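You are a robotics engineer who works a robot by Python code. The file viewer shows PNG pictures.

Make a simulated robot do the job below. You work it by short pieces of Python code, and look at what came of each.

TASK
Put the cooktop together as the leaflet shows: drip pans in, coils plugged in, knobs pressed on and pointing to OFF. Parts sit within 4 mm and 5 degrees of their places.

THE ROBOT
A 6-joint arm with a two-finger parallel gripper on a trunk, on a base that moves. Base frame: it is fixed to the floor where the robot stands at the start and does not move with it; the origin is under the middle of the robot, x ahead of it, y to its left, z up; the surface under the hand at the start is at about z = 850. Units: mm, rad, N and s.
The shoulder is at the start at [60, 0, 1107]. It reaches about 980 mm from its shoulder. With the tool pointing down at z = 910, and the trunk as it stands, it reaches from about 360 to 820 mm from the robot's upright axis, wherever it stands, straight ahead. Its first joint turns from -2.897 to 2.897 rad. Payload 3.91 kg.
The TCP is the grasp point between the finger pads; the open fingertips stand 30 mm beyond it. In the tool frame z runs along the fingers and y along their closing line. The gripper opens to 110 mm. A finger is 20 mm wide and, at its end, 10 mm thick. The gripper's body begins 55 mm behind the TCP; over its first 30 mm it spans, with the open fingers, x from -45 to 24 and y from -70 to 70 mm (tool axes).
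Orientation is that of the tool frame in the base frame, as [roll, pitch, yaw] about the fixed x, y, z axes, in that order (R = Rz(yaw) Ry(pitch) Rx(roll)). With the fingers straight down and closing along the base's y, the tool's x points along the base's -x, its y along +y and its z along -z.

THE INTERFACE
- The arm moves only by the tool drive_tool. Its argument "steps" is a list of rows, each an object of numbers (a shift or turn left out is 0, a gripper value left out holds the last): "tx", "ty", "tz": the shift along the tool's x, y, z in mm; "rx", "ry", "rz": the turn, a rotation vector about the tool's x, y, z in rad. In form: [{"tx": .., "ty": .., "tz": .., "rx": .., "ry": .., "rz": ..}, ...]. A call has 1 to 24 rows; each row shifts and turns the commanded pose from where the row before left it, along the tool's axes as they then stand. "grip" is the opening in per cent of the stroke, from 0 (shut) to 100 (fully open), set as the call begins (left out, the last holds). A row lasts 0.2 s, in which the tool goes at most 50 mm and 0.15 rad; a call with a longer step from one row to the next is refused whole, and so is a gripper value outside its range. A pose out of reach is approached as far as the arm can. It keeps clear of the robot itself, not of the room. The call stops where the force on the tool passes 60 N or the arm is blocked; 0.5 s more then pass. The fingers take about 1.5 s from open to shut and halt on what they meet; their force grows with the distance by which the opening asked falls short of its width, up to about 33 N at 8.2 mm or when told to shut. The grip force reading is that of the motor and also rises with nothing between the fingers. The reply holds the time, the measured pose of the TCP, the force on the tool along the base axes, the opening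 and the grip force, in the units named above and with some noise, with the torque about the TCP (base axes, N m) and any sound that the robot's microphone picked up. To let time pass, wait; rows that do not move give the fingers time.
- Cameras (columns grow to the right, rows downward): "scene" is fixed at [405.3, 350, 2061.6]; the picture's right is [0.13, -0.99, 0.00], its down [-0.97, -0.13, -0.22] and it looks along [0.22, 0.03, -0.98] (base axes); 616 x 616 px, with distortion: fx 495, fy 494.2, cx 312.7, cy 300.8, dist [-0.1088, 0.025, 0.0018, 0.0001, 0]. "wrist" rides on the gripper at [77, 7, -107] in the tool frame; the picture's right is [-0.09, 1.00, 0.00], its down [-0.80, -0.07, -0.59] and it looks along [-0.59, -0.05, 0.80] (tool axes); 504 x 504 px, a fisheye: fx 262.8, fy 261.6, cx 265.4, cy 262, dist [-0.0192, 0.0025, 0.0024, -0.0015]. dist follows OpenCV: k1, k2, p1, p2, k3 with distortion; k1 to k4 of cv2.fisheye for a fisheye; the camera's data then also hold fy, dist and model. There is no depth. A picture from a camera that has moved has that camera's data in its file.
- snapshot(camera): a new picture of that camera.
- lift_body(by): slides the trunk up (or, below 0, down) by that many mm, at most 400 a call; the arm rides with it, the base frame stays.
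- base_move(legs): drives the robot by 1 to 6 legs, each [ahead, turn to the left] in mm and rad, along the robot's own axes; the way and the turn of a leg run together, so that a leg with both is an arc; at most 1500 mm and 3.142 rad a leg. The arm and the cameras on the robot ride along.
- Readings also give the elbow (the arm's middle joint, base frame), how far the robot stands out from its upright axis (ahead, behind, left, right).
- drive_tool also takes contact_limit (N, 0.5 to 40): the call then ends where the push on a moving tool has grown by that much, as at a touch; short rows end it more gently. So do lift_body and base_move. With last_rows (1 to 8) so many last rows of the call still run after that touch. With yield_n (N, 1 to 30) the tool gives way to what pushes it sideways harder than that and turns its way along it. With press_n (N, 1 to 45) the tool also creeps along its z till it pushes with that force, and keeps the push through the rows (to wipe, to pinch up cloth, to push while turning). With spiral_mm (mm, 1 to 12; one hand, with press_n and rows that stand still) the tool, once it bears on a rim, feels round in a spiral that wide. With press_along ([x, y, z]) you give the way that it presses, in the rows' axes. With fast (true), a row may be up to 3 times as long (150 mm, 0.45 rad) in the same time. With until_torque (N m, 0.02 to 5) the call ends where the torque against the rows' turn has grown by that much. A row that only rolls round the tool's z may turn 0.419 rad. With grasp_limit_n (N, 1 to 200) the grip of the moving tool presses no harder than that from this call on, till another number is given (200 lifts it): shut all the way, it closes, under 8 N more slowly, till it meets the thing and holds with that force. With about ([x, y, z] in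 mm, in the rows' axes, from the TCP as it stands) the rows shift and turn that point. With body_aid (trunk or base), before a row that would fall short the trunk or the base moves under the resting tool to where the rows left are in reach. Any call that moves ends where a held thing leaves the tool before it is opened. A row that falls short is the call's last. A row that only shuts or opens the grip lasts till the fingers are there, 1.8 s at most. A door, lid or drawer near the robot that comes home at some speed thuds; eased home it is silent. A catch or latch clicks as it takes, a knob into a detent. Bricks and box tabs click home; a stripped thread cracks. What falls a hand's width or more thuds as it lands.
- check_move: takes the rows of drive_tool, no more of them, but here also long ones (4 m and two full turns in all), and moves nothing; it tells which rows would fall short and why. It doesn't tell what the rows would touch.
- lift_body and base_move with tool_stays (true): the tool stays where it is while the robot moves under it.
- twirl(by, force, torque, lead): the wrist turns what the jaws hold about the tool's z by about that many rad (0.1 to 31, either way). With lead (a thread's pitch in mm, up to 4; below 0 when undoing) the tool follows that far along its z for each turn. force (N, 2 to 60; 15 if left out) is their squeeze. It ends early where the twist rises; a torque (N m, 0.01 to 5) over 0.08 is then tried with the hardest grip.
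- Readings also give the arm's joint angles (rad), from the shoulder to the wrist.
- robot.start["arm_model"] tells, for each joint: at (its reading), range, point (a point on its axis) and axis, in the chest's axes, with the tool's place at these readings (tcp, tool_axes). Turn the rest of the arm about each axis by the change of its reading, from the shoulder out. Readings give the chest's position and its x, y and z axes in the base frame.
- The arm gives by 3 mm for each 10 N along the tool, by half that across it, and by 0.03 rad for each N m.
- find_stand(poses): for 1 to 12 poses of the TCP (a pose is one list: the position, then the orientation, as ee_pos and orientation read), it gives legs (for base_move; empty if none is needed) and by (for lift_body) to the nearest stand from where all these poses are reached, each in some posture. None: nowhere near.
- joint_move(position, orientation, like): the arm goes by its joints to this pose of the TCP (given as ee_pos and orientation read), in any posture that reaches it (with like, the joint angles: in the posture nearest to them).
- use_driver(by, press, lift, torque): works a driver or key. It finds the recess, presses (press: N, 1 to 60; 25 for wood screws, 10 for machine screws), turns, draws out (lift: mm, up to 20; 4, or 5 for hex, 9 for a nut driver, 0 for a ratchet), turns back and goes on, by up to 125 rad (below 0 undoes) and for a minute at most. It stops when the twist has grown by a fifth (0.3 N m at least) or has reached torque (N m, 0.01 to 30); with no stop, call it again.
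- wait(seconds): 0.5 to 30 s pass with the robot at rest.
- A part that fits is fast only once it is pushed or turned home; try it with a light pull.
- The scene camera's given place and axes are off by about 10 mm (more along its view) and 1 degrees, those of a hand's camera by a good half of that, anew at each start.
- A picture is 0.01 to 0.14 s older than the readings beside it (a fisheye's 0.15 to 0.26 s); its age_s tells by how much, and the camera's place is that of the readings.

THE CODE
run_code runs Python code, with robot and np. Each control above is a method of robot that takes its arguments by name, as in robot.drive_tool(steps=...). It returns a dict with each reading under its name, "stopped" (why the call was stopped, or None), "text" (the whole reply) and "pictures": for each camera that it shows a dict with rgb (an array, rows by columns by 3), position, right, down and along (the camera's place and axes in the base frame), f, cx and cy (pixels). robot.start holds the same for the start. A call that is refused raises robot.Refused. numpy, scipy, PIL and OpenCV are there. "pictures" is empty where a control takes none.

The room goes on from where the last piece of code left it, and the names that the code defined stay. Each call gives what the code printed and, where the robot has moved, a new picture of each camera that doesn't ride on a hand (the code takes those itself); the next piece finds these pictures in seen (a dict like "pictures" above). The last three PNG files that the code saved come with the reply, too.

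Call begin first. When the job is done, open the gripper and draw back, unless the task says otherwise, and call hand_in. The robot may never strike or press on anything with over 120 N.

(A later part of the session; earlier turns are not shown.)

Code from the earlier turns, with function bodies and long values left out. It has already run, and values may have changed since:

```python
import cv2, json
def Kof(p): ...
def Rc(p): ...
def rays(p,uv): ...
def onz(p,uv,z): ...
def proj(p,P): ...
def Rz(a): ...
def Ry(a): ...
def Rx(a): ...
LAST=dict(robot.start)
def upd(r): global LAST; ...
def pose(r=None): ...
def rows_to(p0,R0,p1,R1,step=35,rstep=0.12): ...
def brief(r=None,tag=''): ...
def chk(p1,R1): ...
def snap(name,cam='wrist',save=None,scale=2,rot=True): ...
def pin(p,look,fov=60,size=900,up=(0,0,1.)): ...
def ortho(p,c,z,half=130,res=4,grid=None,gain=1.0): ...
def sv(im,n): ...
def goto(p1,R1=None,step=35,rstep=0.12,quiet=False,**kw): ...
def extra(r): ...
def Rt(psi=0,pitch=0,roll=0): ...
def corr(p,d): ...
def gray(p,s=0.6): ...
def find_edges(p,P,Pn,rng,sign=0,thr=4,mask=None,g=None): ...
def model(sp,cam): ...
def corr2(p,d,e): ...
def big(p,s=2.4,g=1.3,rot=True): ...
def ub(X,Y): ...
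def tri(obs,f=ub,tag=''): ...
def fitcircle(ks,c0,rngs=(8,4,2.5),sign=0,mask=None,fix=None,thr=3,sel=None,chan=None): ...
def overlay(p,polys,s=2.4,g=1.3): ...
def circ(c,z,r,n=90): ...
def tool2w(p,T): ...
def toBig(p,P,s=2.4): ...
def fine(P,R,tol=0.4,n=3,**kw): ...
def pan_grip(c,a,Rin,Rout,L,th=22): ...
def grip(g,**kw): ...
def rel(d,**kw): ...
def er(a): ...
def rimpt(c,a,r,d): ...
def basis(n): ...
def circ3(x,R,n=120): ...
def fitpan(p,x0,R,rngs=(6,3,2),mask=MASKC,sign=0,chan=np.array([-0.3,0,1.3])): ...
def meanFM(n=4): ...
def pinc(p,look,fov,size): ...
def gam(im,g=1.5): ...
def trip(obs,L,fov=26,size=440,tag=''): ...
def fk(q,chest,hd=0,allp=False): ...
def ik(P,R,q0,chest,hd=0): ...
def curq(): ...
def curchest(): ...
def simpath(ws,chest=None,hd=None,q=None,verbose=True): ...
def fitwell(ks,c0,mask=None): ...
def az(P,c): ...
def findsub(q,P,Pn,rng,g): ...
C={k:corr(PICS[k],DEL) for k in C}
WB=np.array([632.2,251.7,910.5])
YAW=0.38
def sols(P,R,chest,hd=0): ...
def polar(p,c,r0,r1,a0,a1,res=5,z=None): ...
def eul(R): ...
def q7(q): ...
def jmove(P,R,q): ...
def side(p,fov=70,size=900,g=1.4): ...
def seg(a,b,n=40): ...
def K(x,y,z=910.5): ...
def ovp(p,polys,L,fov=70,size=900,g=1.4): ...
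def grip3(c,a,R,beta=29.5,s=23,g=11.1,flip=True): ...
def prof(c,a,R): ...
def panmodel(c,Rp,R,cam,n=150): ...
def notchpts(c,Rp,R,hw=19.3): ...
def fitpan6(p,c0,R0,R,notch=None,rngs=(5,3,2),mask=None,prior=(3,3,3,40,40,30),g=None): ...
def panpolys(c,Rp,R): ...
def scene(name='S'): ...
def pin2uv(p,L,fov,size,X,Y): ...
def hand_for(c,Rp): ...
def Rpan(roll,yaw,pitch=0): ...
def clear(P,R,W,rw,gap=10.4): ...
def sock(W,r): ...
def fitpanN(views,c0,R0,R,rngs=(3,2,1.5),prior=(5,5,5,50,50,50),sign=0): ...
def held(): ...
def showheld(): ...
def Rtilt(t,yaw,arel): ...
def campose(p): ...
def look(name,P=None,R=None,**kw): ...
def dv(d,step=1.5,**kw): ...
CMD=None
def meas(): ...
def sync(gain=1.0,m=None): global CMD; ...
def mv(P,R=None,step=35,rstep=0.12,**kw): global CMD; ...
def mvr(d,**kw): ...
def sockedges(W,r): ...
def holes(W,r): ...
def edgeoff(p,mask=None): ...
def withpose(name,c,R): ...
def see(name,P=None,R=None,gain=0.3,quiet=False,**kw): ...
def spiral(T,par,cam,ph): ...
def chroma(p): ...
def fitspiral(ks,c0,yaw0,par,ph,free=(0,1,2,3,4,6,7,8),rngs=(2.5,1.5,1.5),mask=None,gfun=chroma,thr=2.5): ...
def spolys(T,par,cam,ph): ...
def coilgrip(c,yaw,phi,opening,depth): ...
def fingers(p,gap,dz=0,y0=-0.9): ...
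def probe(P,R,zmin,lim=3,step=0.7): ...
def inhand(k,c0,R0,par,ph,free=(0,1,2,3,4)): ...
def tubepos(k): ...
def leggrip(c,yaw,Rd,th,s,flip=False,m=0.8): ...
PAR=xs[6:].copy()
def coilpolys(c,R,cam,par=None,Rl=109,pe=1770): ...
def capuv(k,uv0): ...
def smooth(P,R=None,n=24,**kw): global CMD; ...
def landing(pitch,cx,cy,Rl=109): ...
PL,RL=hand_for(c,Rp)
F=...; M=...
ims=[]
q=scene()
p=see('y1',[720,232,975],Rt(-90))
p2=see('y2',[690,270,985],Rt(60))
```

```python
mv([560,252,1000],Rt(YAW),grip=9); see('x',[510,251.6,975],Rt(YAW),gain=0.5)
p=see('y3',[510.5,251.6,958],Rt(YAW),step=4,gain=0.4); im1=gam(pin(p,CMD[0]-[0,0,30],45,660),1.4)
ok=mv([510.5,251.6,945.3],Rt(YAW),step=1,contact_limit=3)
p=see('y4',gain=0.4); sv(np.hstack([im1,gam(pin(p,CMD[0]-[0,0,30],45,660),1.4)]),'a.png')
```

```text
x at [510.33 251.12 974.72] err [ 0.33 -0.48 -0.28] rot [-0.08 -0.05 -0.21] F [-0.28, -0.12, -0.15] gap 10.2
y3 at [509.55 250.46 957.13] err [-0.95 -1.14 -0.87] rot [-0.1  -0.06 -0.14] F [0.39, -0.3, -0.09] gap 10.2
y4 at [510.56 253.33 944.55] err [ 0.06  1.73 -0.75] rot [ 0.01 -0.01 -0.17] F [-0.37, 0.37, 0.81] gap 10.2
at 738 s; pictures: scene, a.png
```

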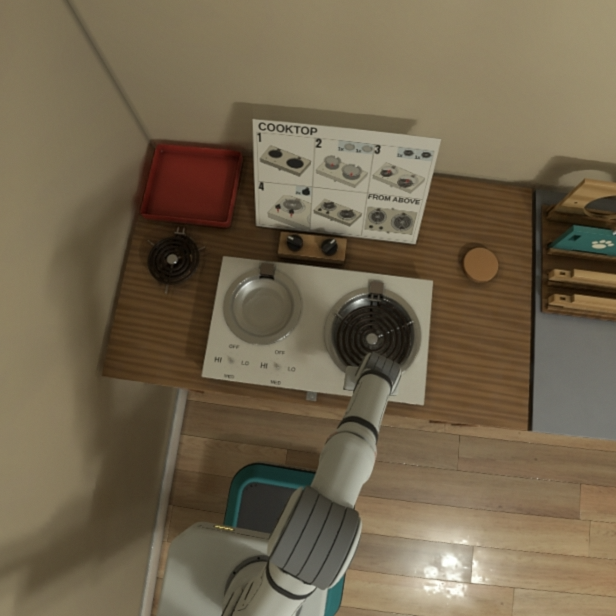

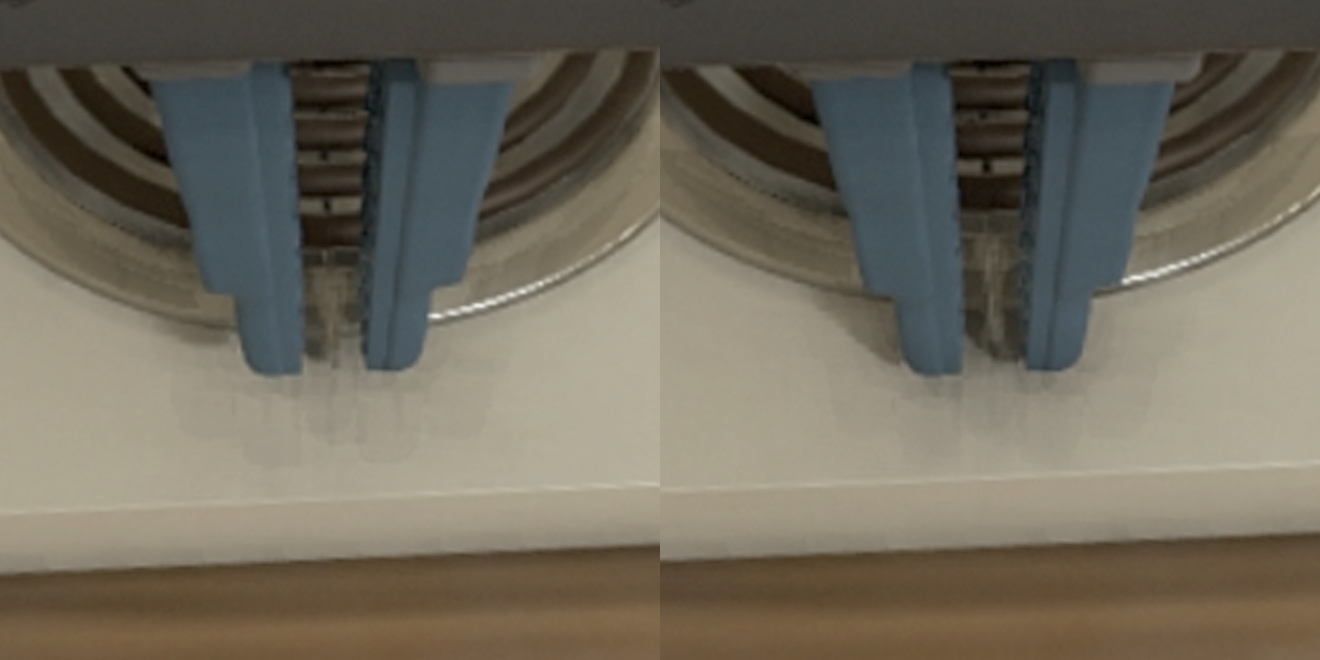

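```python
mvr([0,0,1.2],step=0.6); grip(4.5)
x0=CMD[0].copy()
for i in range(7):
    ok=mvr(3*er(YAW),step=0.75,contact_limit=12)
    F,M=meanFM(1); print((CMD[0]-x0).round(1),LAST['ee_pos'],F,M*1000)
    if not ok or F[0]<-14: break
q=scene(); sv(ortho(q,WB+[60,0,0],915,70,6,20,1.3),'b.png')
```

```text
>> mean force: [0.29, -0.02, 0.01]
grip p [510.9 251.8 946.8] rpy [-0.09  0.    0.72] F [-0.2, 0.9, -0.3] M [-0.02, 0.0, 0.02] gap 4.6 ff 0.2 stop None
[3. 0. 0.] [514.3, 253.4, 947.4] [ 0.46 -0.53 -0.04] [ 10. -10.   0.]
[6. 0. 0.] [515.8, 252.9, 946.2] [-1.44  0.12  0.23] [-20.  30. -40.]
[9.  0.1 0. ] [518.7, 250.7, 946.3] [-1.36  0.09  0.79] [-40.  20. -20.]
[12.   0.1  0. ] [521.4, 252.2, 945.8] [-1.5  -0.13  0.45] [-10.  40. -10.]
[15.   0.1  0. ] [525.3, 251.0, 946.0] [-1.02 -0.49  0.29] [ 0. 10. 10.]
[18.   0.1  0. ] [529.4, 252.1, 946.0] [-1.54 -0.41  1.01] [-20.   0. -10.]
  >> heard: snap
[21.   0.1  0. ] [531.5, 252.3, 945.0] [-3.91 -2.2  -0.02] [-30. 100. -10.]
at 753 s; pictures: scene, b.png
```

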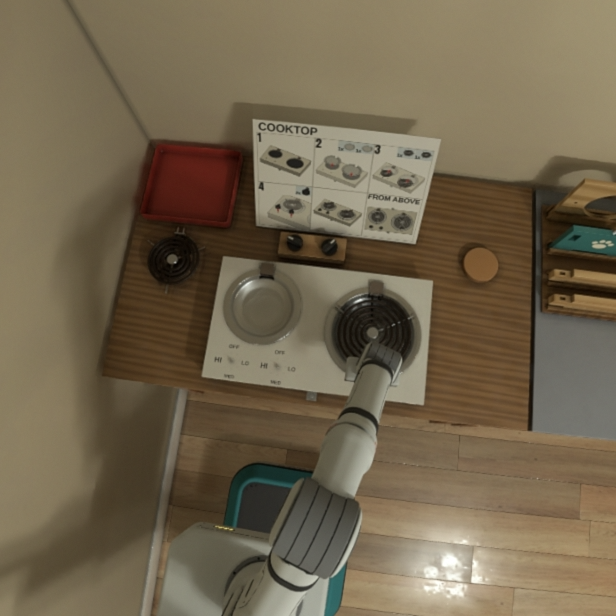

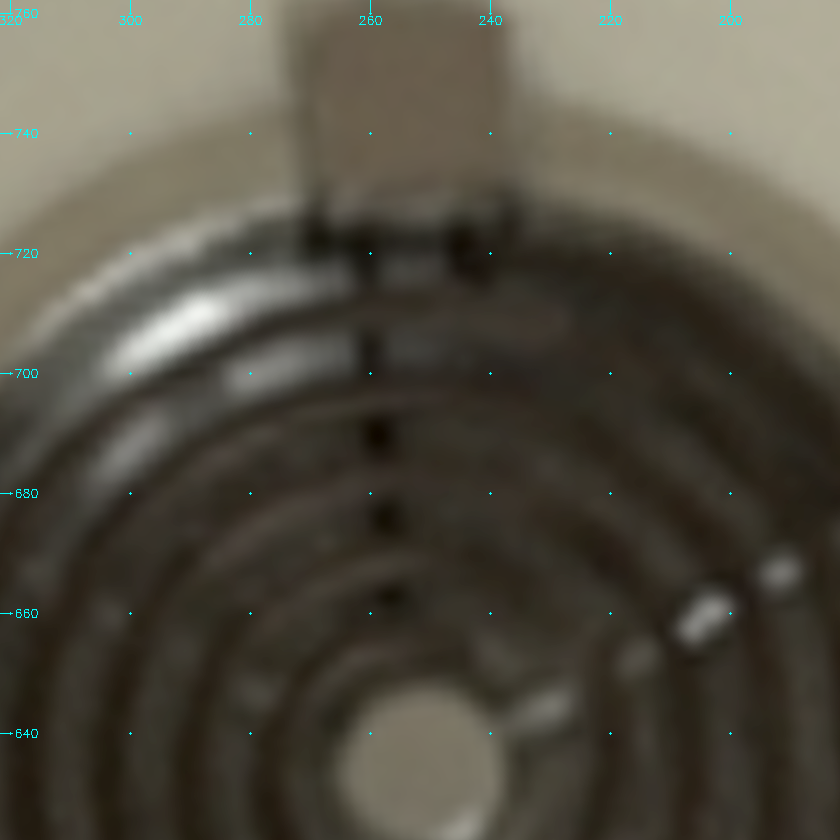

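```python
for i in range(2):
    ok=mvr(0.8*er(YAW),step=0.4,contact_limit=10); F,M=meanFM(1); print((CMD[0]-x0).round(1),F)
    if not ok or F[0]<-10: break
mvr(-5*er(YAW),step=1.5); grip(10); mvr([0,0,45],step=10); sync(0.5)
mv([620,240,1020],Rt(-45),grip=100)
p=see('y5',[720,232,975],Rt(-90),gain=0.5); p2=see('y6',[670,255,1000],Rt(0))
x=fitspiral(['y5','y6'],[632.2,251.7,925.5],YAW,PAR,np.arange(0,1760,6.),free=(0,1,2,3,4),rngs=(2.5,1.5,1.5),gfun=gray,thr=5)
sv(ovp(p,[],[725,252,912],28,660,1.5),'a.png'); sv(big(p2),'b.png')
```

```text
[21.8  0.1  0. ] [-5.71 -1.42  0.53]
[22.6  0.1  0. ] [-8.47 -1.45  0.75]
  >> mean force: [-0.24, -0.1, 0.18]
grip p [529.2 251.1 947.9] rpy [-0.09  0.06  0.72] F [0.0, -0.3, -0.2] M [0.0, -0.01, 0.02] gap 11.7 ff 0.2 stop None
y5 at [720.14 230.82 974.4 ] err [ 0.14 -1.18 -0.6 ] rot [0.28 0.39 0.02] F [-0.31, 0.11, 0.06] gap 110.2
y6 at [670.64 255.26 998.52] err [ 0.64  0.26 -1.48] rot [ 0.03 -0.07  0.05] F [0.02, -0.09, -0.18] gap 110.2
[631.84 250.81 926.32  -0.15   0.02   0.38  21.68  13.58   3.62] 606 0.25
at 767 s; pictures: scene, a.png, b.png
```

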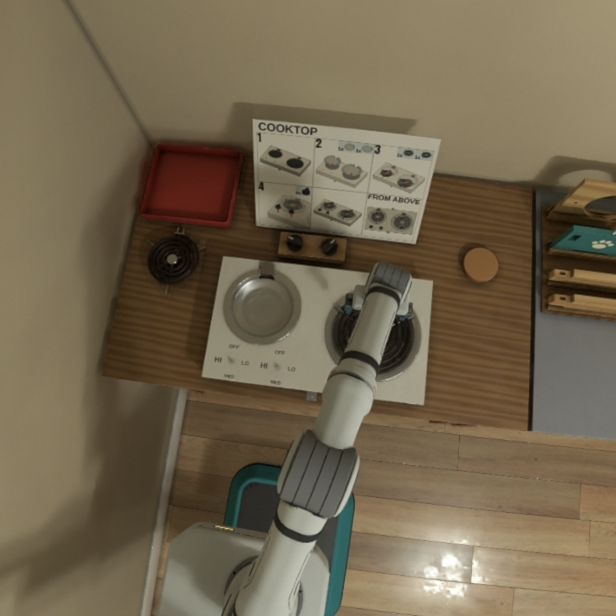

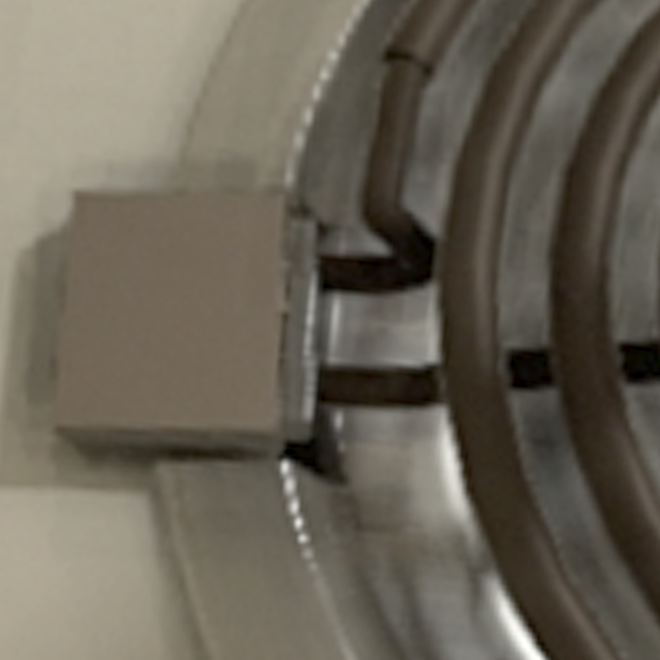

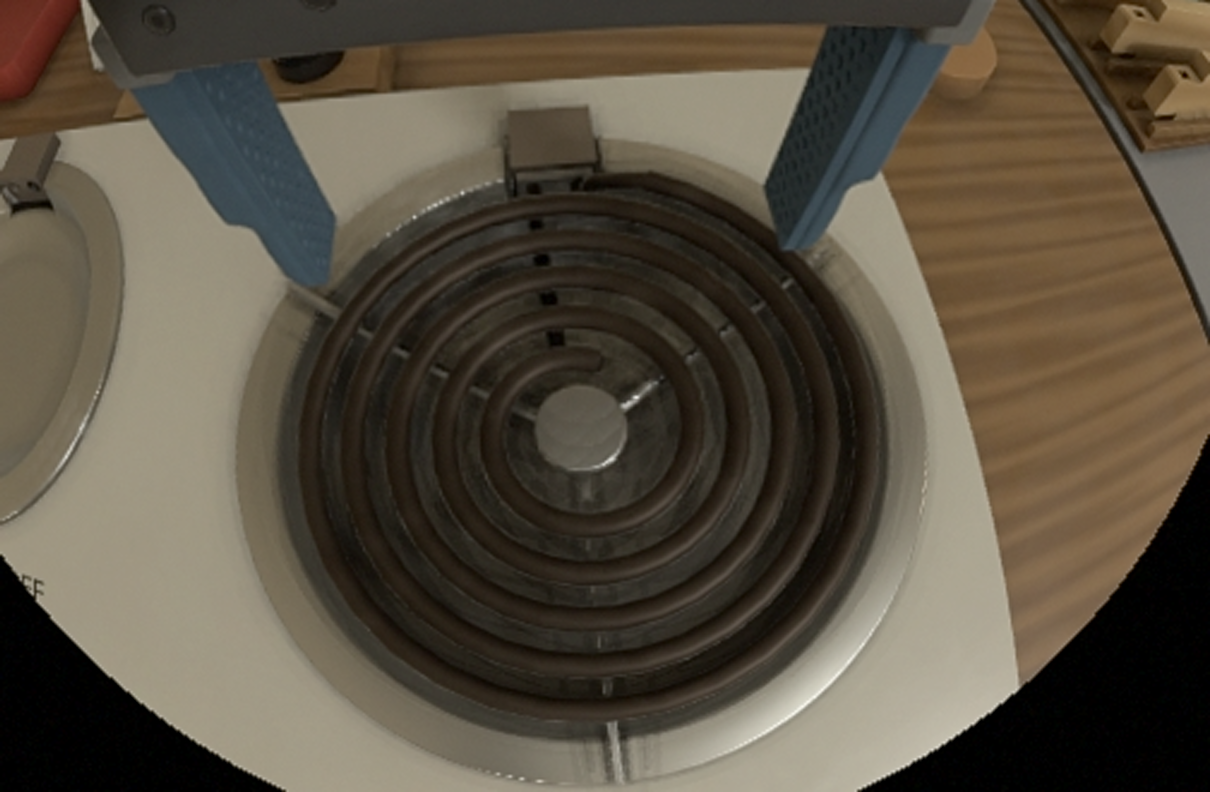

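```python
KS=['sc1','sc2','sc3']
cap=fitcircle(KS,[762,772,885,13],rngs=(8,4,2,1.5),sign=-1,thr=6)
sv(ortho(C['sc3'],cap,883.3,110,5,20,1.7),'a.png')
L=cap[:3]+[85,0,-15]
sv(gam(np.vstack([np.hstack([pin(C[k],L,26,440) for k in KS]),np.hstack([pin(C[k],cap[:3]+[-85,0,-7],26,440) for k in ('sc1','sc2','sp1')])])),'b.png'); print(L)
```

```text
circle [764.2  773.53 885.16  12.87] n 355 med 0.25
[849.2  773.53 870.16]
at 767 s; pictures: a.png, b.png
```

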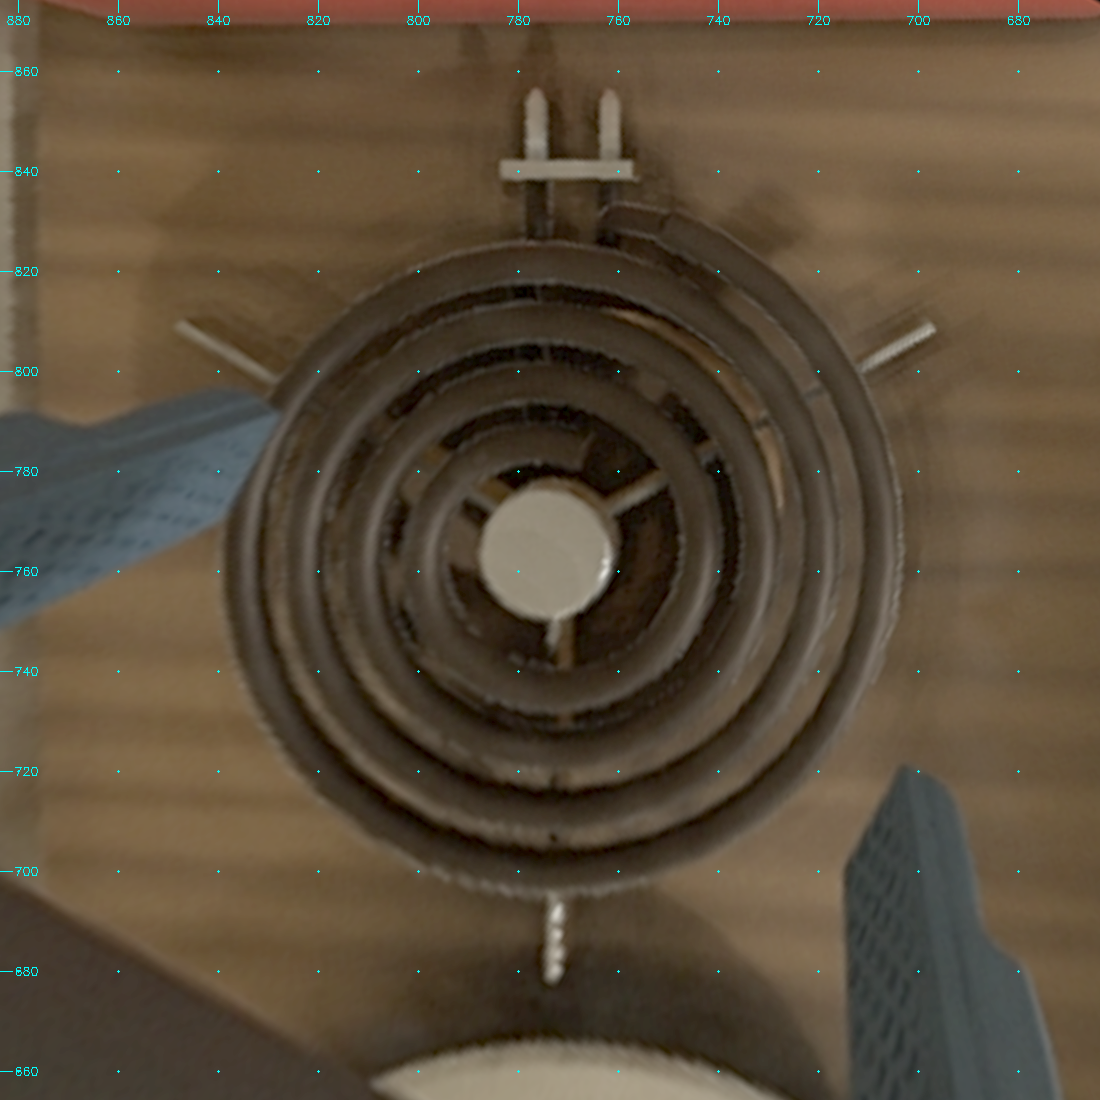

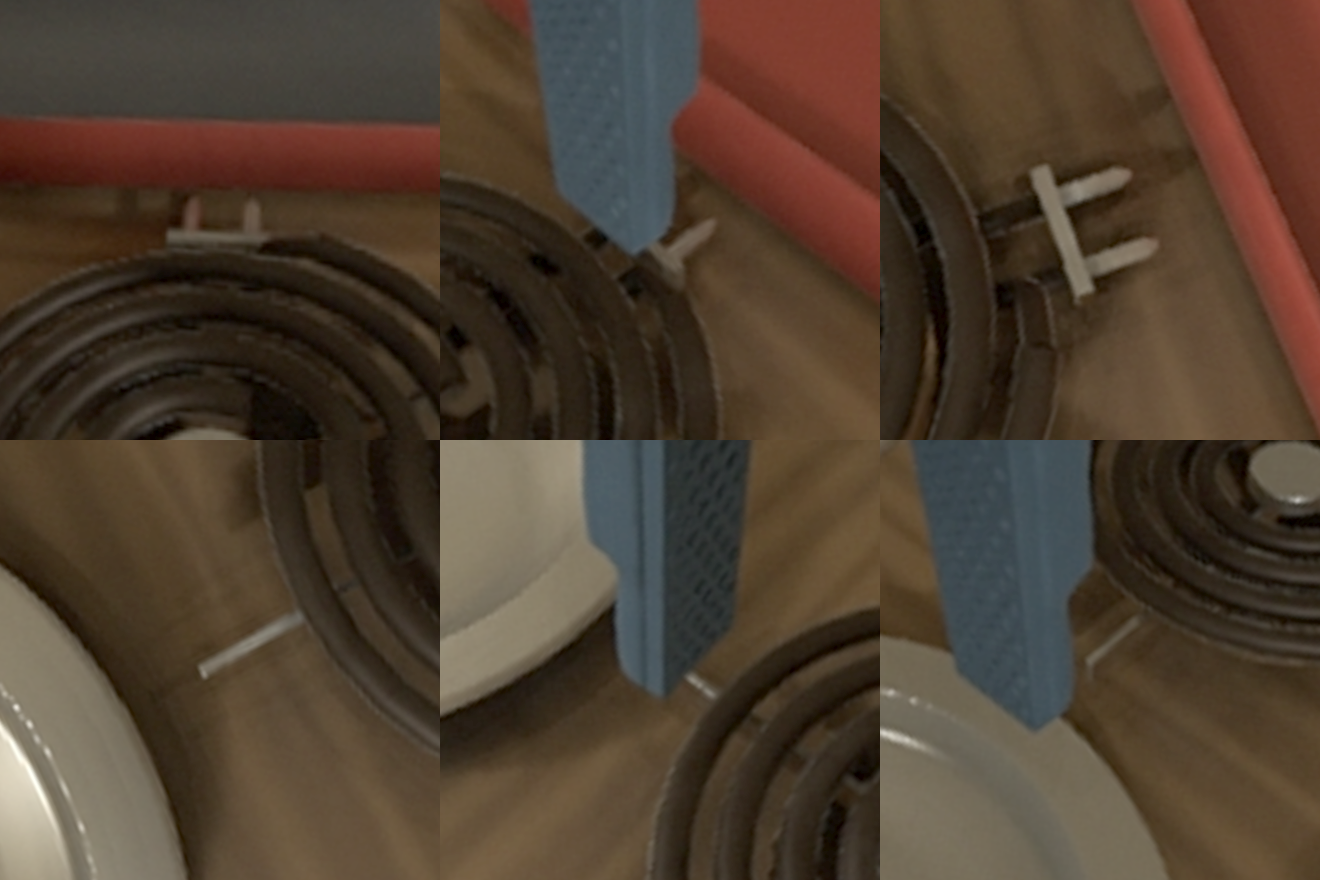

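```python
xs2=fitspiral(KS,[764.2,773.5,883.4],0,[21.7,12.2,3.62],np.arange(200,1400,6.),free=(0,1,2,6,7))
PAR2=xs2[6:].copy()
pL=trip(dict(sc1=(193,197),sc3=(1132,174)),L,tag='L'); pR=trip(dict(sc1=(252,197),sc2=(715,220),sc3=(1159,243)),L,tag='R')
lf=trip(dict(sc1=(201,668),sp1=(1089,662)),cap[:3]+[-85,0,-7],tag='leg')
m=(pL+pR)/2; print(m-xs2[:3],az(m,xs2),az(xs2,lf))
mv([640,500,1020],Rt(0),grip=12); see('x',[670,773,980],Rt(0),gain=0.5)
Pg=np.array([xs2[0]-73.7-10,773.5,869.8+30]); Rg=Rt(0)
p=see('z0',Pg+[0,0,22],Rg,step=10,gain=0.4)
sv(ovp(p,coilpolys(xs2[:3],Rz(0),p['position'],PAR2,89,1410)+fingers(p,LAST['finger_gap'],y0=-0.45),CMD[0]-[0,0,30],50,900,1.6),'a.png')
```

```text
[764.31 773.51 883.35   0.     0.     0.    21.76  11.92   3.62] 618 0.26
L [859.17 781.19 868.19] res [0.09 0.09]
R [858.98 764.86 869.09] res [0.02 0.27 0.25]
leg [675.38 773.75 880.58] res [0.06 0.06]
[ 94.77  -0.48 -14.71] -0.2907598964593301 -0.15413794131925865
x at [669.24 774.86 980.65] err [-0.76  1.86  0.65] rot [ 0.06 -0.01  0.08] F [-0.21, -0.18, 0.42] gap 13.1
z0 at [681.79 773.39 920.52] err [ 1.18 -0.11 -1.28] rot [-0.    0.01 -0.03] F [0.09, -0.04, -0.19] gap 13.1
at 774 s; pictures: scene, a.png
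```

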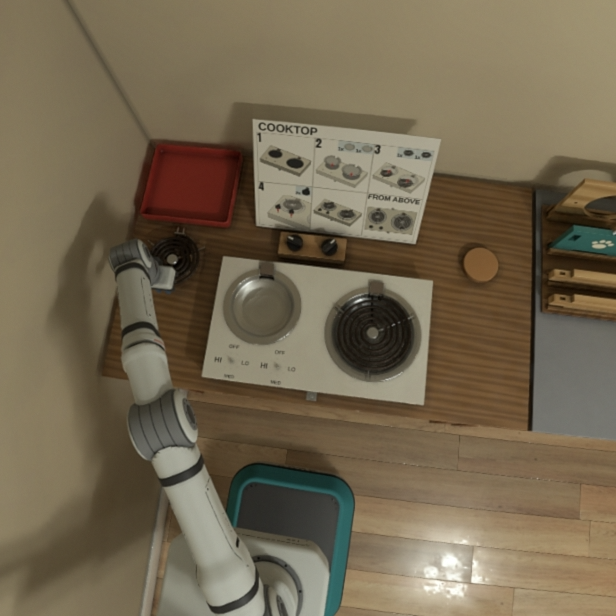

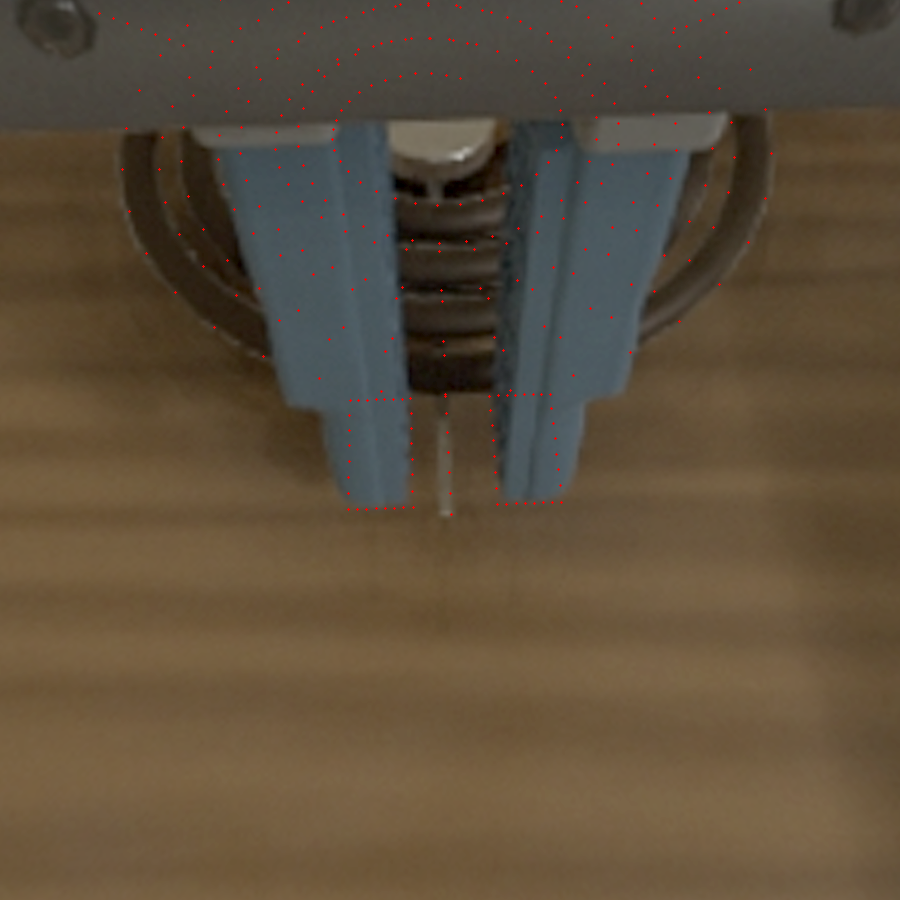

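```python
Pg=np.array([xs2[0]-73.4-10,774.6,900.1])
for dx in (0,-1.2,-2.4):
    mv(Pg+[dx,0,21],Rg,step=2)
    ok=mv(Pg+[dx,0,0],Rg,step=1.5,contact_limit=3)
    if ok: break
    mvr([0,0,4],step=2); see('x',gain=0.5)
print(dx,ok)
p=see('z1',gain=0.3)
if ok:
    grip(0,grasp_limit_n=200); see('z2',gain=0)
    for i,dz in enumerate((2,3,4,5)):
        smooth(CMD[0]+[0,0,dz],n=6)
        F,M=meanFM(4); print(CMD[0],F,M*1000,LAST['finger_gap'])
        p=see('z%d'%(3+i),gain=0,quiet=True)
def shift(k1,k2,box):
    a=chroma(C[k1])[box[1]:box[3],box[0]:box[2]].astype(np.float32); b=gray(C[k1])
    out=[]
    for k in (k1,k2):
        out.append(chroma(C[k])[box[1]:box[3],box[0]:box[2]].astype(np.float32))
    Wm=np.eye(2,3,dtype=np.float32)
    try: cc,Wm=cv2.findTransformECC(out[0],out[1],Wm,cv2.MOTION_TRANSLATION,(3,60,1e-5),None,1)
    except Exception as e: return None
    return Wm[:,2],round(cc,3)
for k in ('z3','z4','z5','z6'): print(k,shift('z2',k,(180,262,232,308)),shift('z2',k,(318,262,370,302)))
sv(np.vstack([big(C[k],3,1.7)[30:260,350:1050] for k in ('z2','z4','z5','z6')]),'a.png')
```

```text
0 True
z1 at [680.43 772.98 901.95] err [-0.47 -1.62  1.85] rot [ 0.   -0.01  0.04] F [0.02, -0.22, -0.27] gap 13.1
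  >> mean force: [-0.01, 0.18, 0.01]
grip p [681.  772.5 900.7] rpy [-0.03 -0.06  0.03] F [1.5, 0.3, -0.5] M [-0.03, 0.04, -0.03] gap 1.6 ff 32.2 stop None
z2 at [680.72 773.04 901.65] err [-0.04 -1.07  0.99] rot [-0. -0.  0.] F [0.42, 0.35, 0.24] gap 1.6
[680.76 774.11 902.66] [-0.04 -0.01 -2.02] [  2.5 185.   10. ] 1.6
[680.76 774.11 905.66] [-0.03  0.03 -2.23] [ -2.5 172.5 -12.5] 1.6
[680.76 774.11 909.66] [-0.15 -0.09 -2.13] [-30.  187.5  10. ] 1.6
[680.76 774.11 914.66] [-0.01 -0.05 -2.14] [  0.  177.5   5. ] 1.6
z3 (array([ 0.6 , -0.34], dtype=float32), 0.963) (array([-0.4 , -0.31], dtype=float32), 0.975)
z4 (array([ 1.73, -1.31], dtype=float32), 0.944) (array([-0.88, -0.88], dtype=float32), 0.981)
z5 (array([ 2.49, -1.93], dtype=float32), 0.921) (array([-0.28, -0.37], dtype=float32), 0.933)
z6 (array([0.34, 0.07], dtype=float32), 0.885) (array([0.61, 0.47], dtype=float32), 0.932)
at 795 s; pictures: scene, a.png
```

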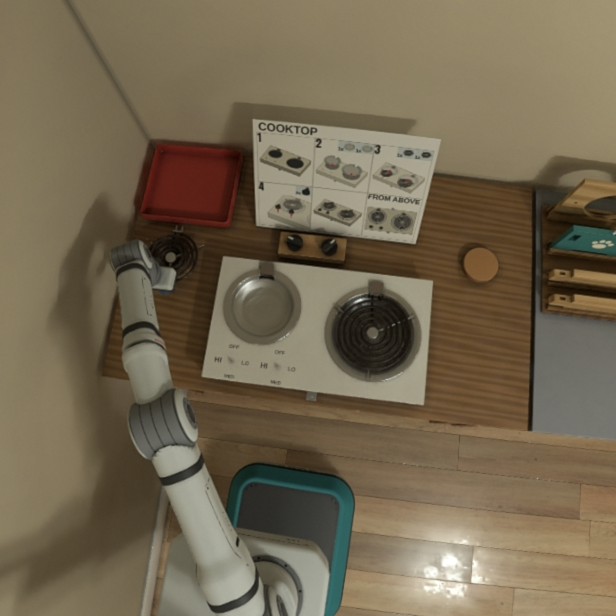

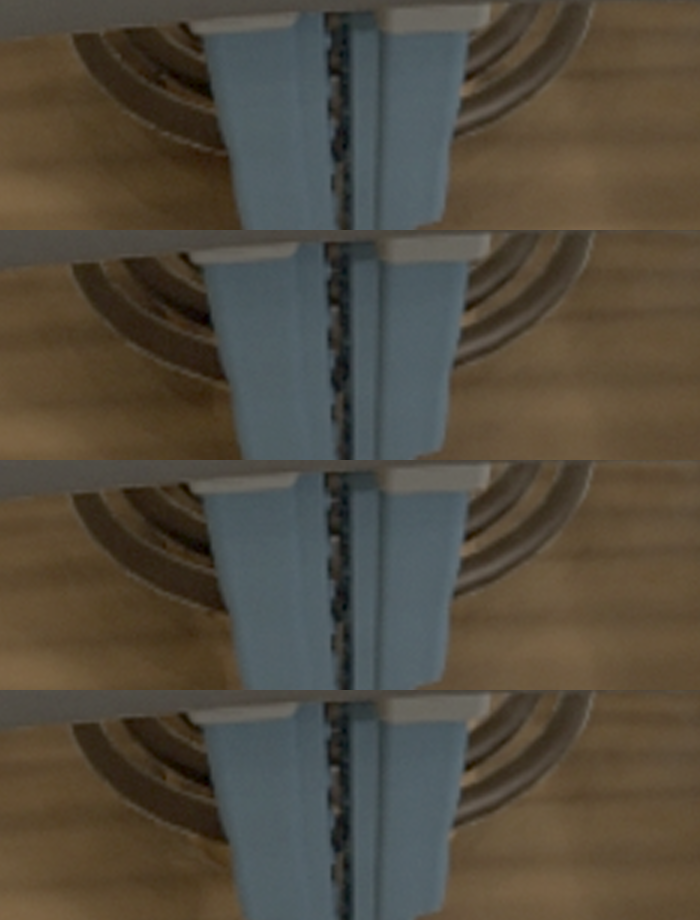

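```python
p0=see('y0',gain=0)
ok=smooth(CMD[0]+[0,0,36],n=16); print(ok)
ok=smooth(CMD[0]+[0,0,55],n=20); print(ok)
print(meanFM(2))
p1=see('y1',gain=0)
sv(np.hstack([gam(p0['rgb'],1.5),gam(p1['rgb'],1.5)]),'a.png')
```

```text
y0 at [682.06 773.9  914.17] err [ 1.3  -0.21 -0.49] rot [-0.01  0.35  0.06] F [-0.12, 0.21, -2.1] gap 1.6
True
True
(array([-0.1 , -0.12, -2.16]), array([0.01, 0.2 , 0.01]))
y1 at [ 680.9   774.98 1003.8 ] err [ 0.14  0.87 -1.86] rot [0.01 0.33 0.01] F [-0.05, 0.23, -2.37] gap 1.6
at 806 s; pictures: scene, a.png
```

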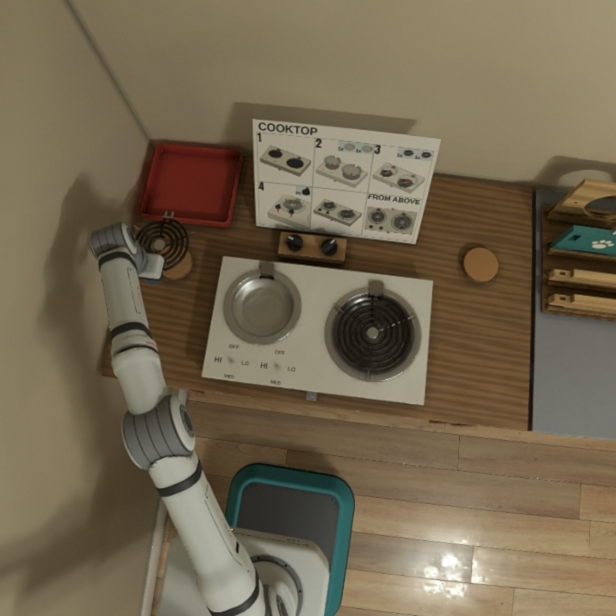

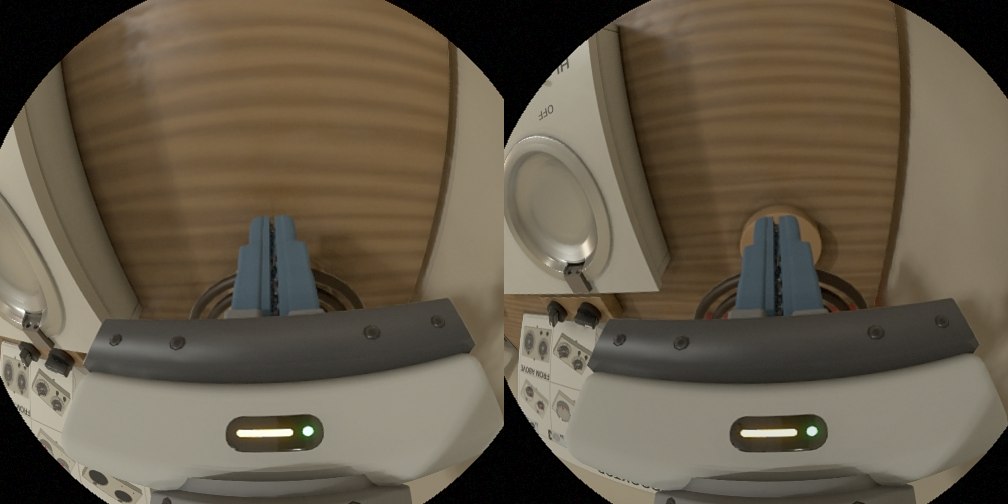

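```python
A=CMD[0].copy(); B=np.array([562,522,1005.7])
M=(A+B)/2
print(smooth(M,Rt(0.2),n=24)); print(smooth(B,Rt(YAW),n=24))
print(meanFM(2))
p1=see('y2',gain=0)
s=scene()
o=ortho(s,(665,522),955,half=130,res=3,grid=20,gain=1.4)
sv(o,'b.png'); sv(big(p1),'a.png')
```

```text
True
True
(array([ 0.09, -0.1 , -2.39]), array([-0.03,  0.17,  0.01]))
y2 at [ 561.96  522.85 1004.61] err [-0.04  0.85 -1.09] rot [ 0.01  0.46 -0.23] F [0.4, 0.27, -2.25] gap 1.6
at 817 s; pictures: scene, b.png, a.png
```

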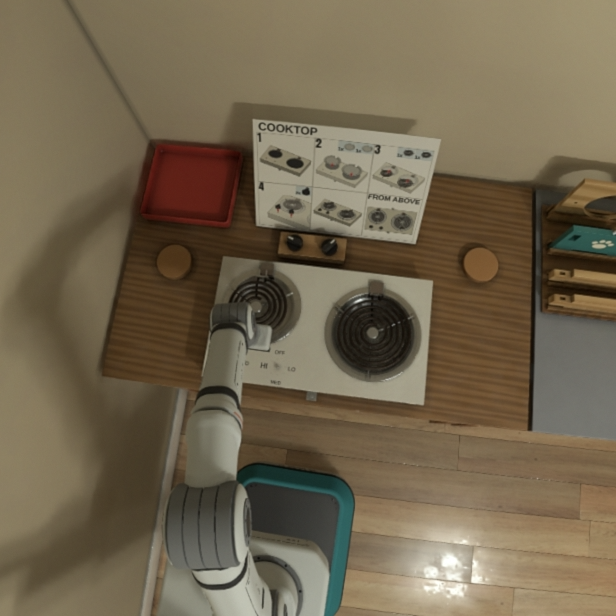

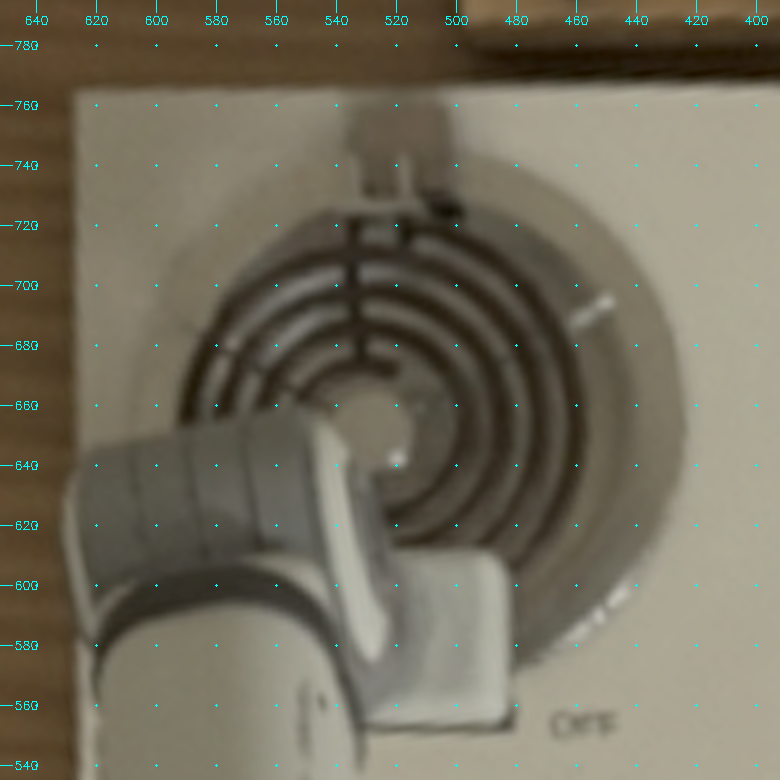

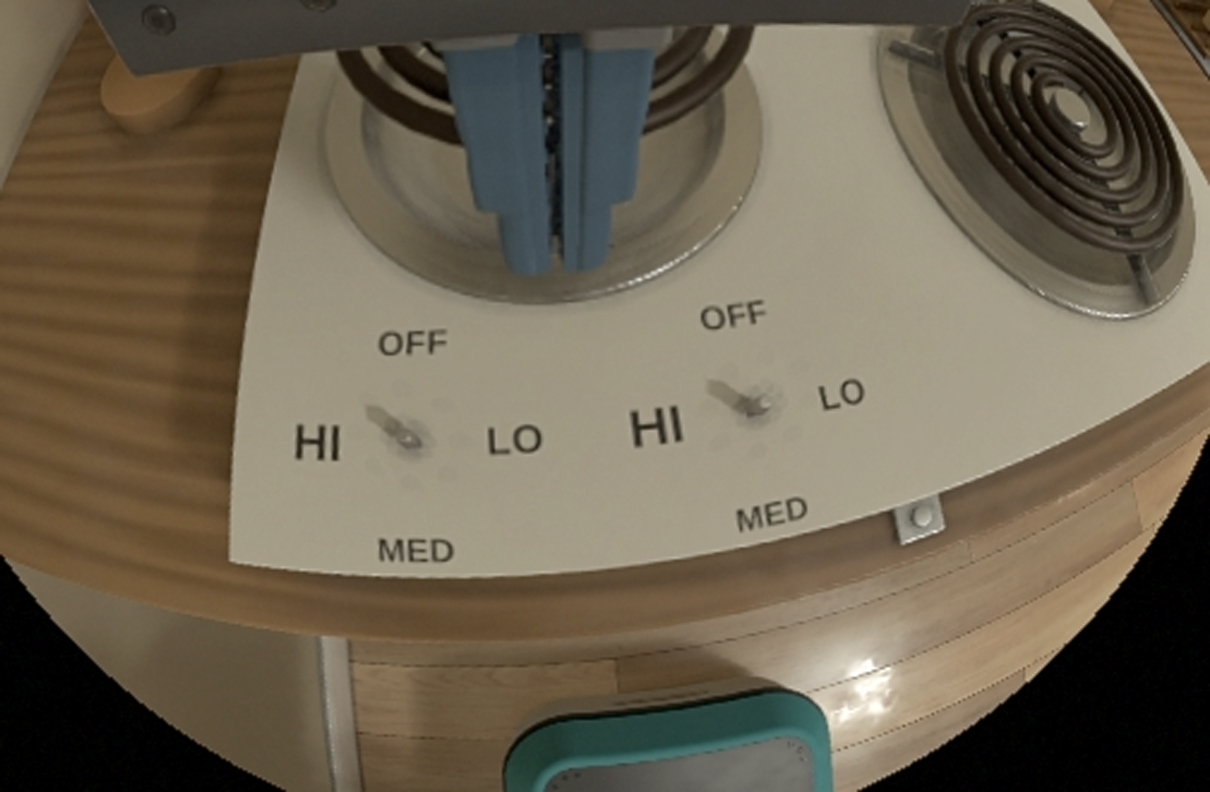

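```python
print(smooth([562,522,956],n=20))
print(meanFM(2))
p1=see('y3',gain=0)
s=scene()
ims=[scene()['rgb'].astype(float) for i in range(3)]
s=dict(s); s['rgb']=np.mean(ims,0).astype(np.uint8)
o=ortho(s,(730,522),922,half=50,res=8,grid=10,gain=1.6)
sv(o,'b.png'); sv(big(p1),'a.png')
```

```text
True
(array([ 0.14,  0.06, -2.42]), array([-0.01,  0.18,  0.01]))
y3 at [561.94 520.85 956.04] err [-0.06 -1.15  0.04] rot [ 0.01  0.37 -0.23] F [-0.29, -0.1, -2.52] gap 1.6
at 823 s; pictures: scene, b.png, a.png
```

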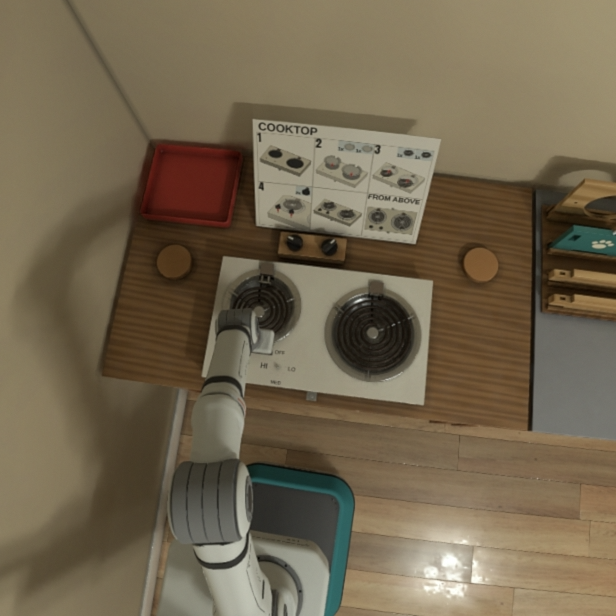

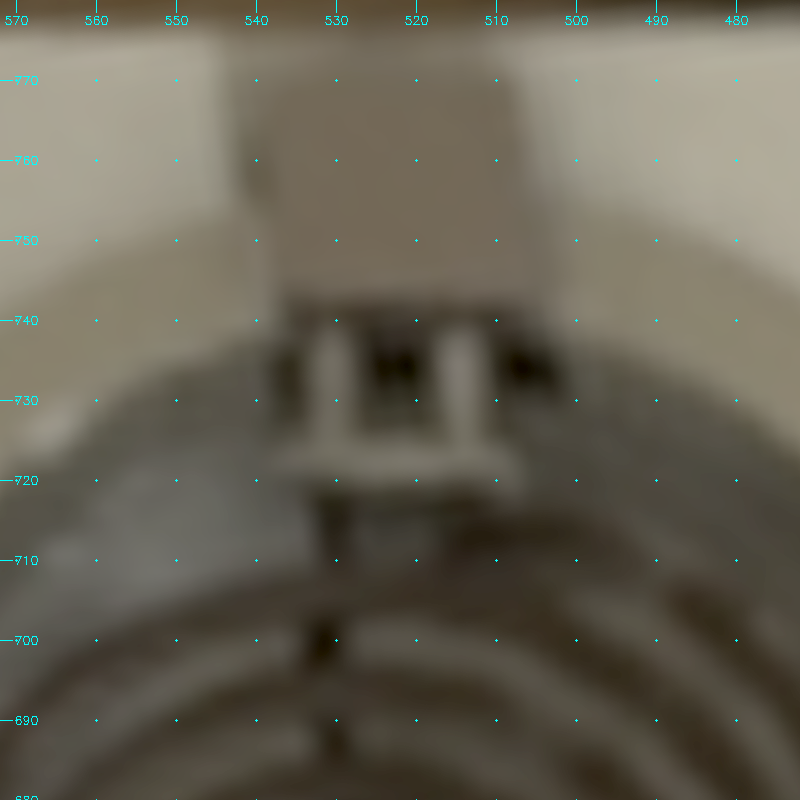

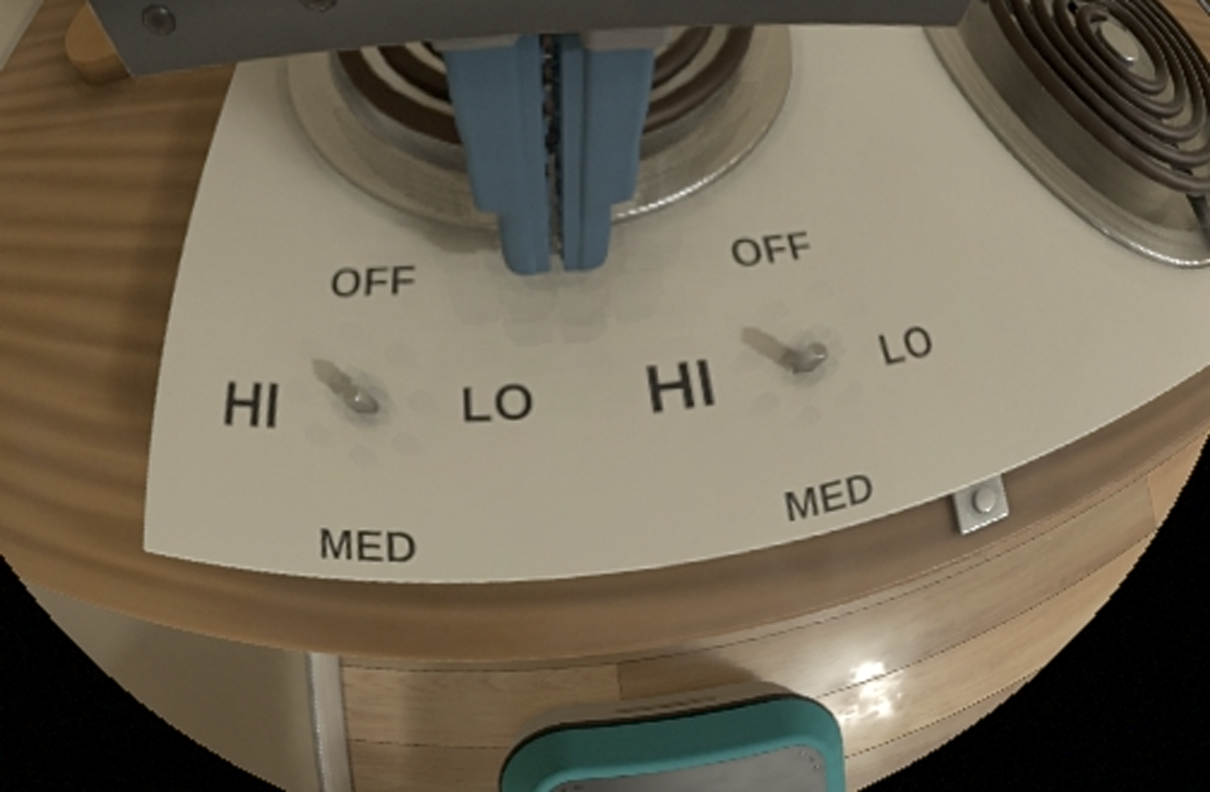

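```python
print(mv([565.2,522.5,956],step=2))
print(smooth([565.2,522.5,949],n=8))
for z in [949,947.5,946,945,944,943.2]:
    ok=mv([565.2,522.5,z],step=0.6)
    F,M=meanFM(2); print(z,ok,F,M)
    if F[2]>1.0: break
ims=[scene()['rgb'].astype(float) for i in range(3)]
s=dict(C['S']); s['rgb']=np.mean(ims,0).astype(np.uint8)
o=ortho(s,(730,522),914,half=50,res=8,grid=10,gain=1.6)
p1=see('y4',gain=0)
sv(o,'b.png'); sv(big(p1),'a.png')
```

```text
True
True
  >> mean force: [0.46, 0.32, -2.45]
949 True [-0.14 -0.23 -2.33] [-0.01  0.18  0.  ]
947.5 True [-0.04 -0.3  -2.21] [ 0.01  0.22 -0.01]
946 True [-0.09  0.35 -2.  ] [0.01 0.2  0.  ]
945 True [-0.11  0.02 -2.33] [-0.01  0.18  0.01]
944 True [-0.1   0.19 -0.86] [-0.01  0.04  0.02]
943.2 True [-0.92 -0.35  0.17] [-0.01 -0.1   0.  ]
y4 at [563.73 523.46 945.43] err [-1.47  0.96  2.23] rot [-0.01 -0.22 -0.19] F [-1.22, 0.39, 0.37] gap 1.6
at 835 s; pictures: scene, b.png, a.png
```

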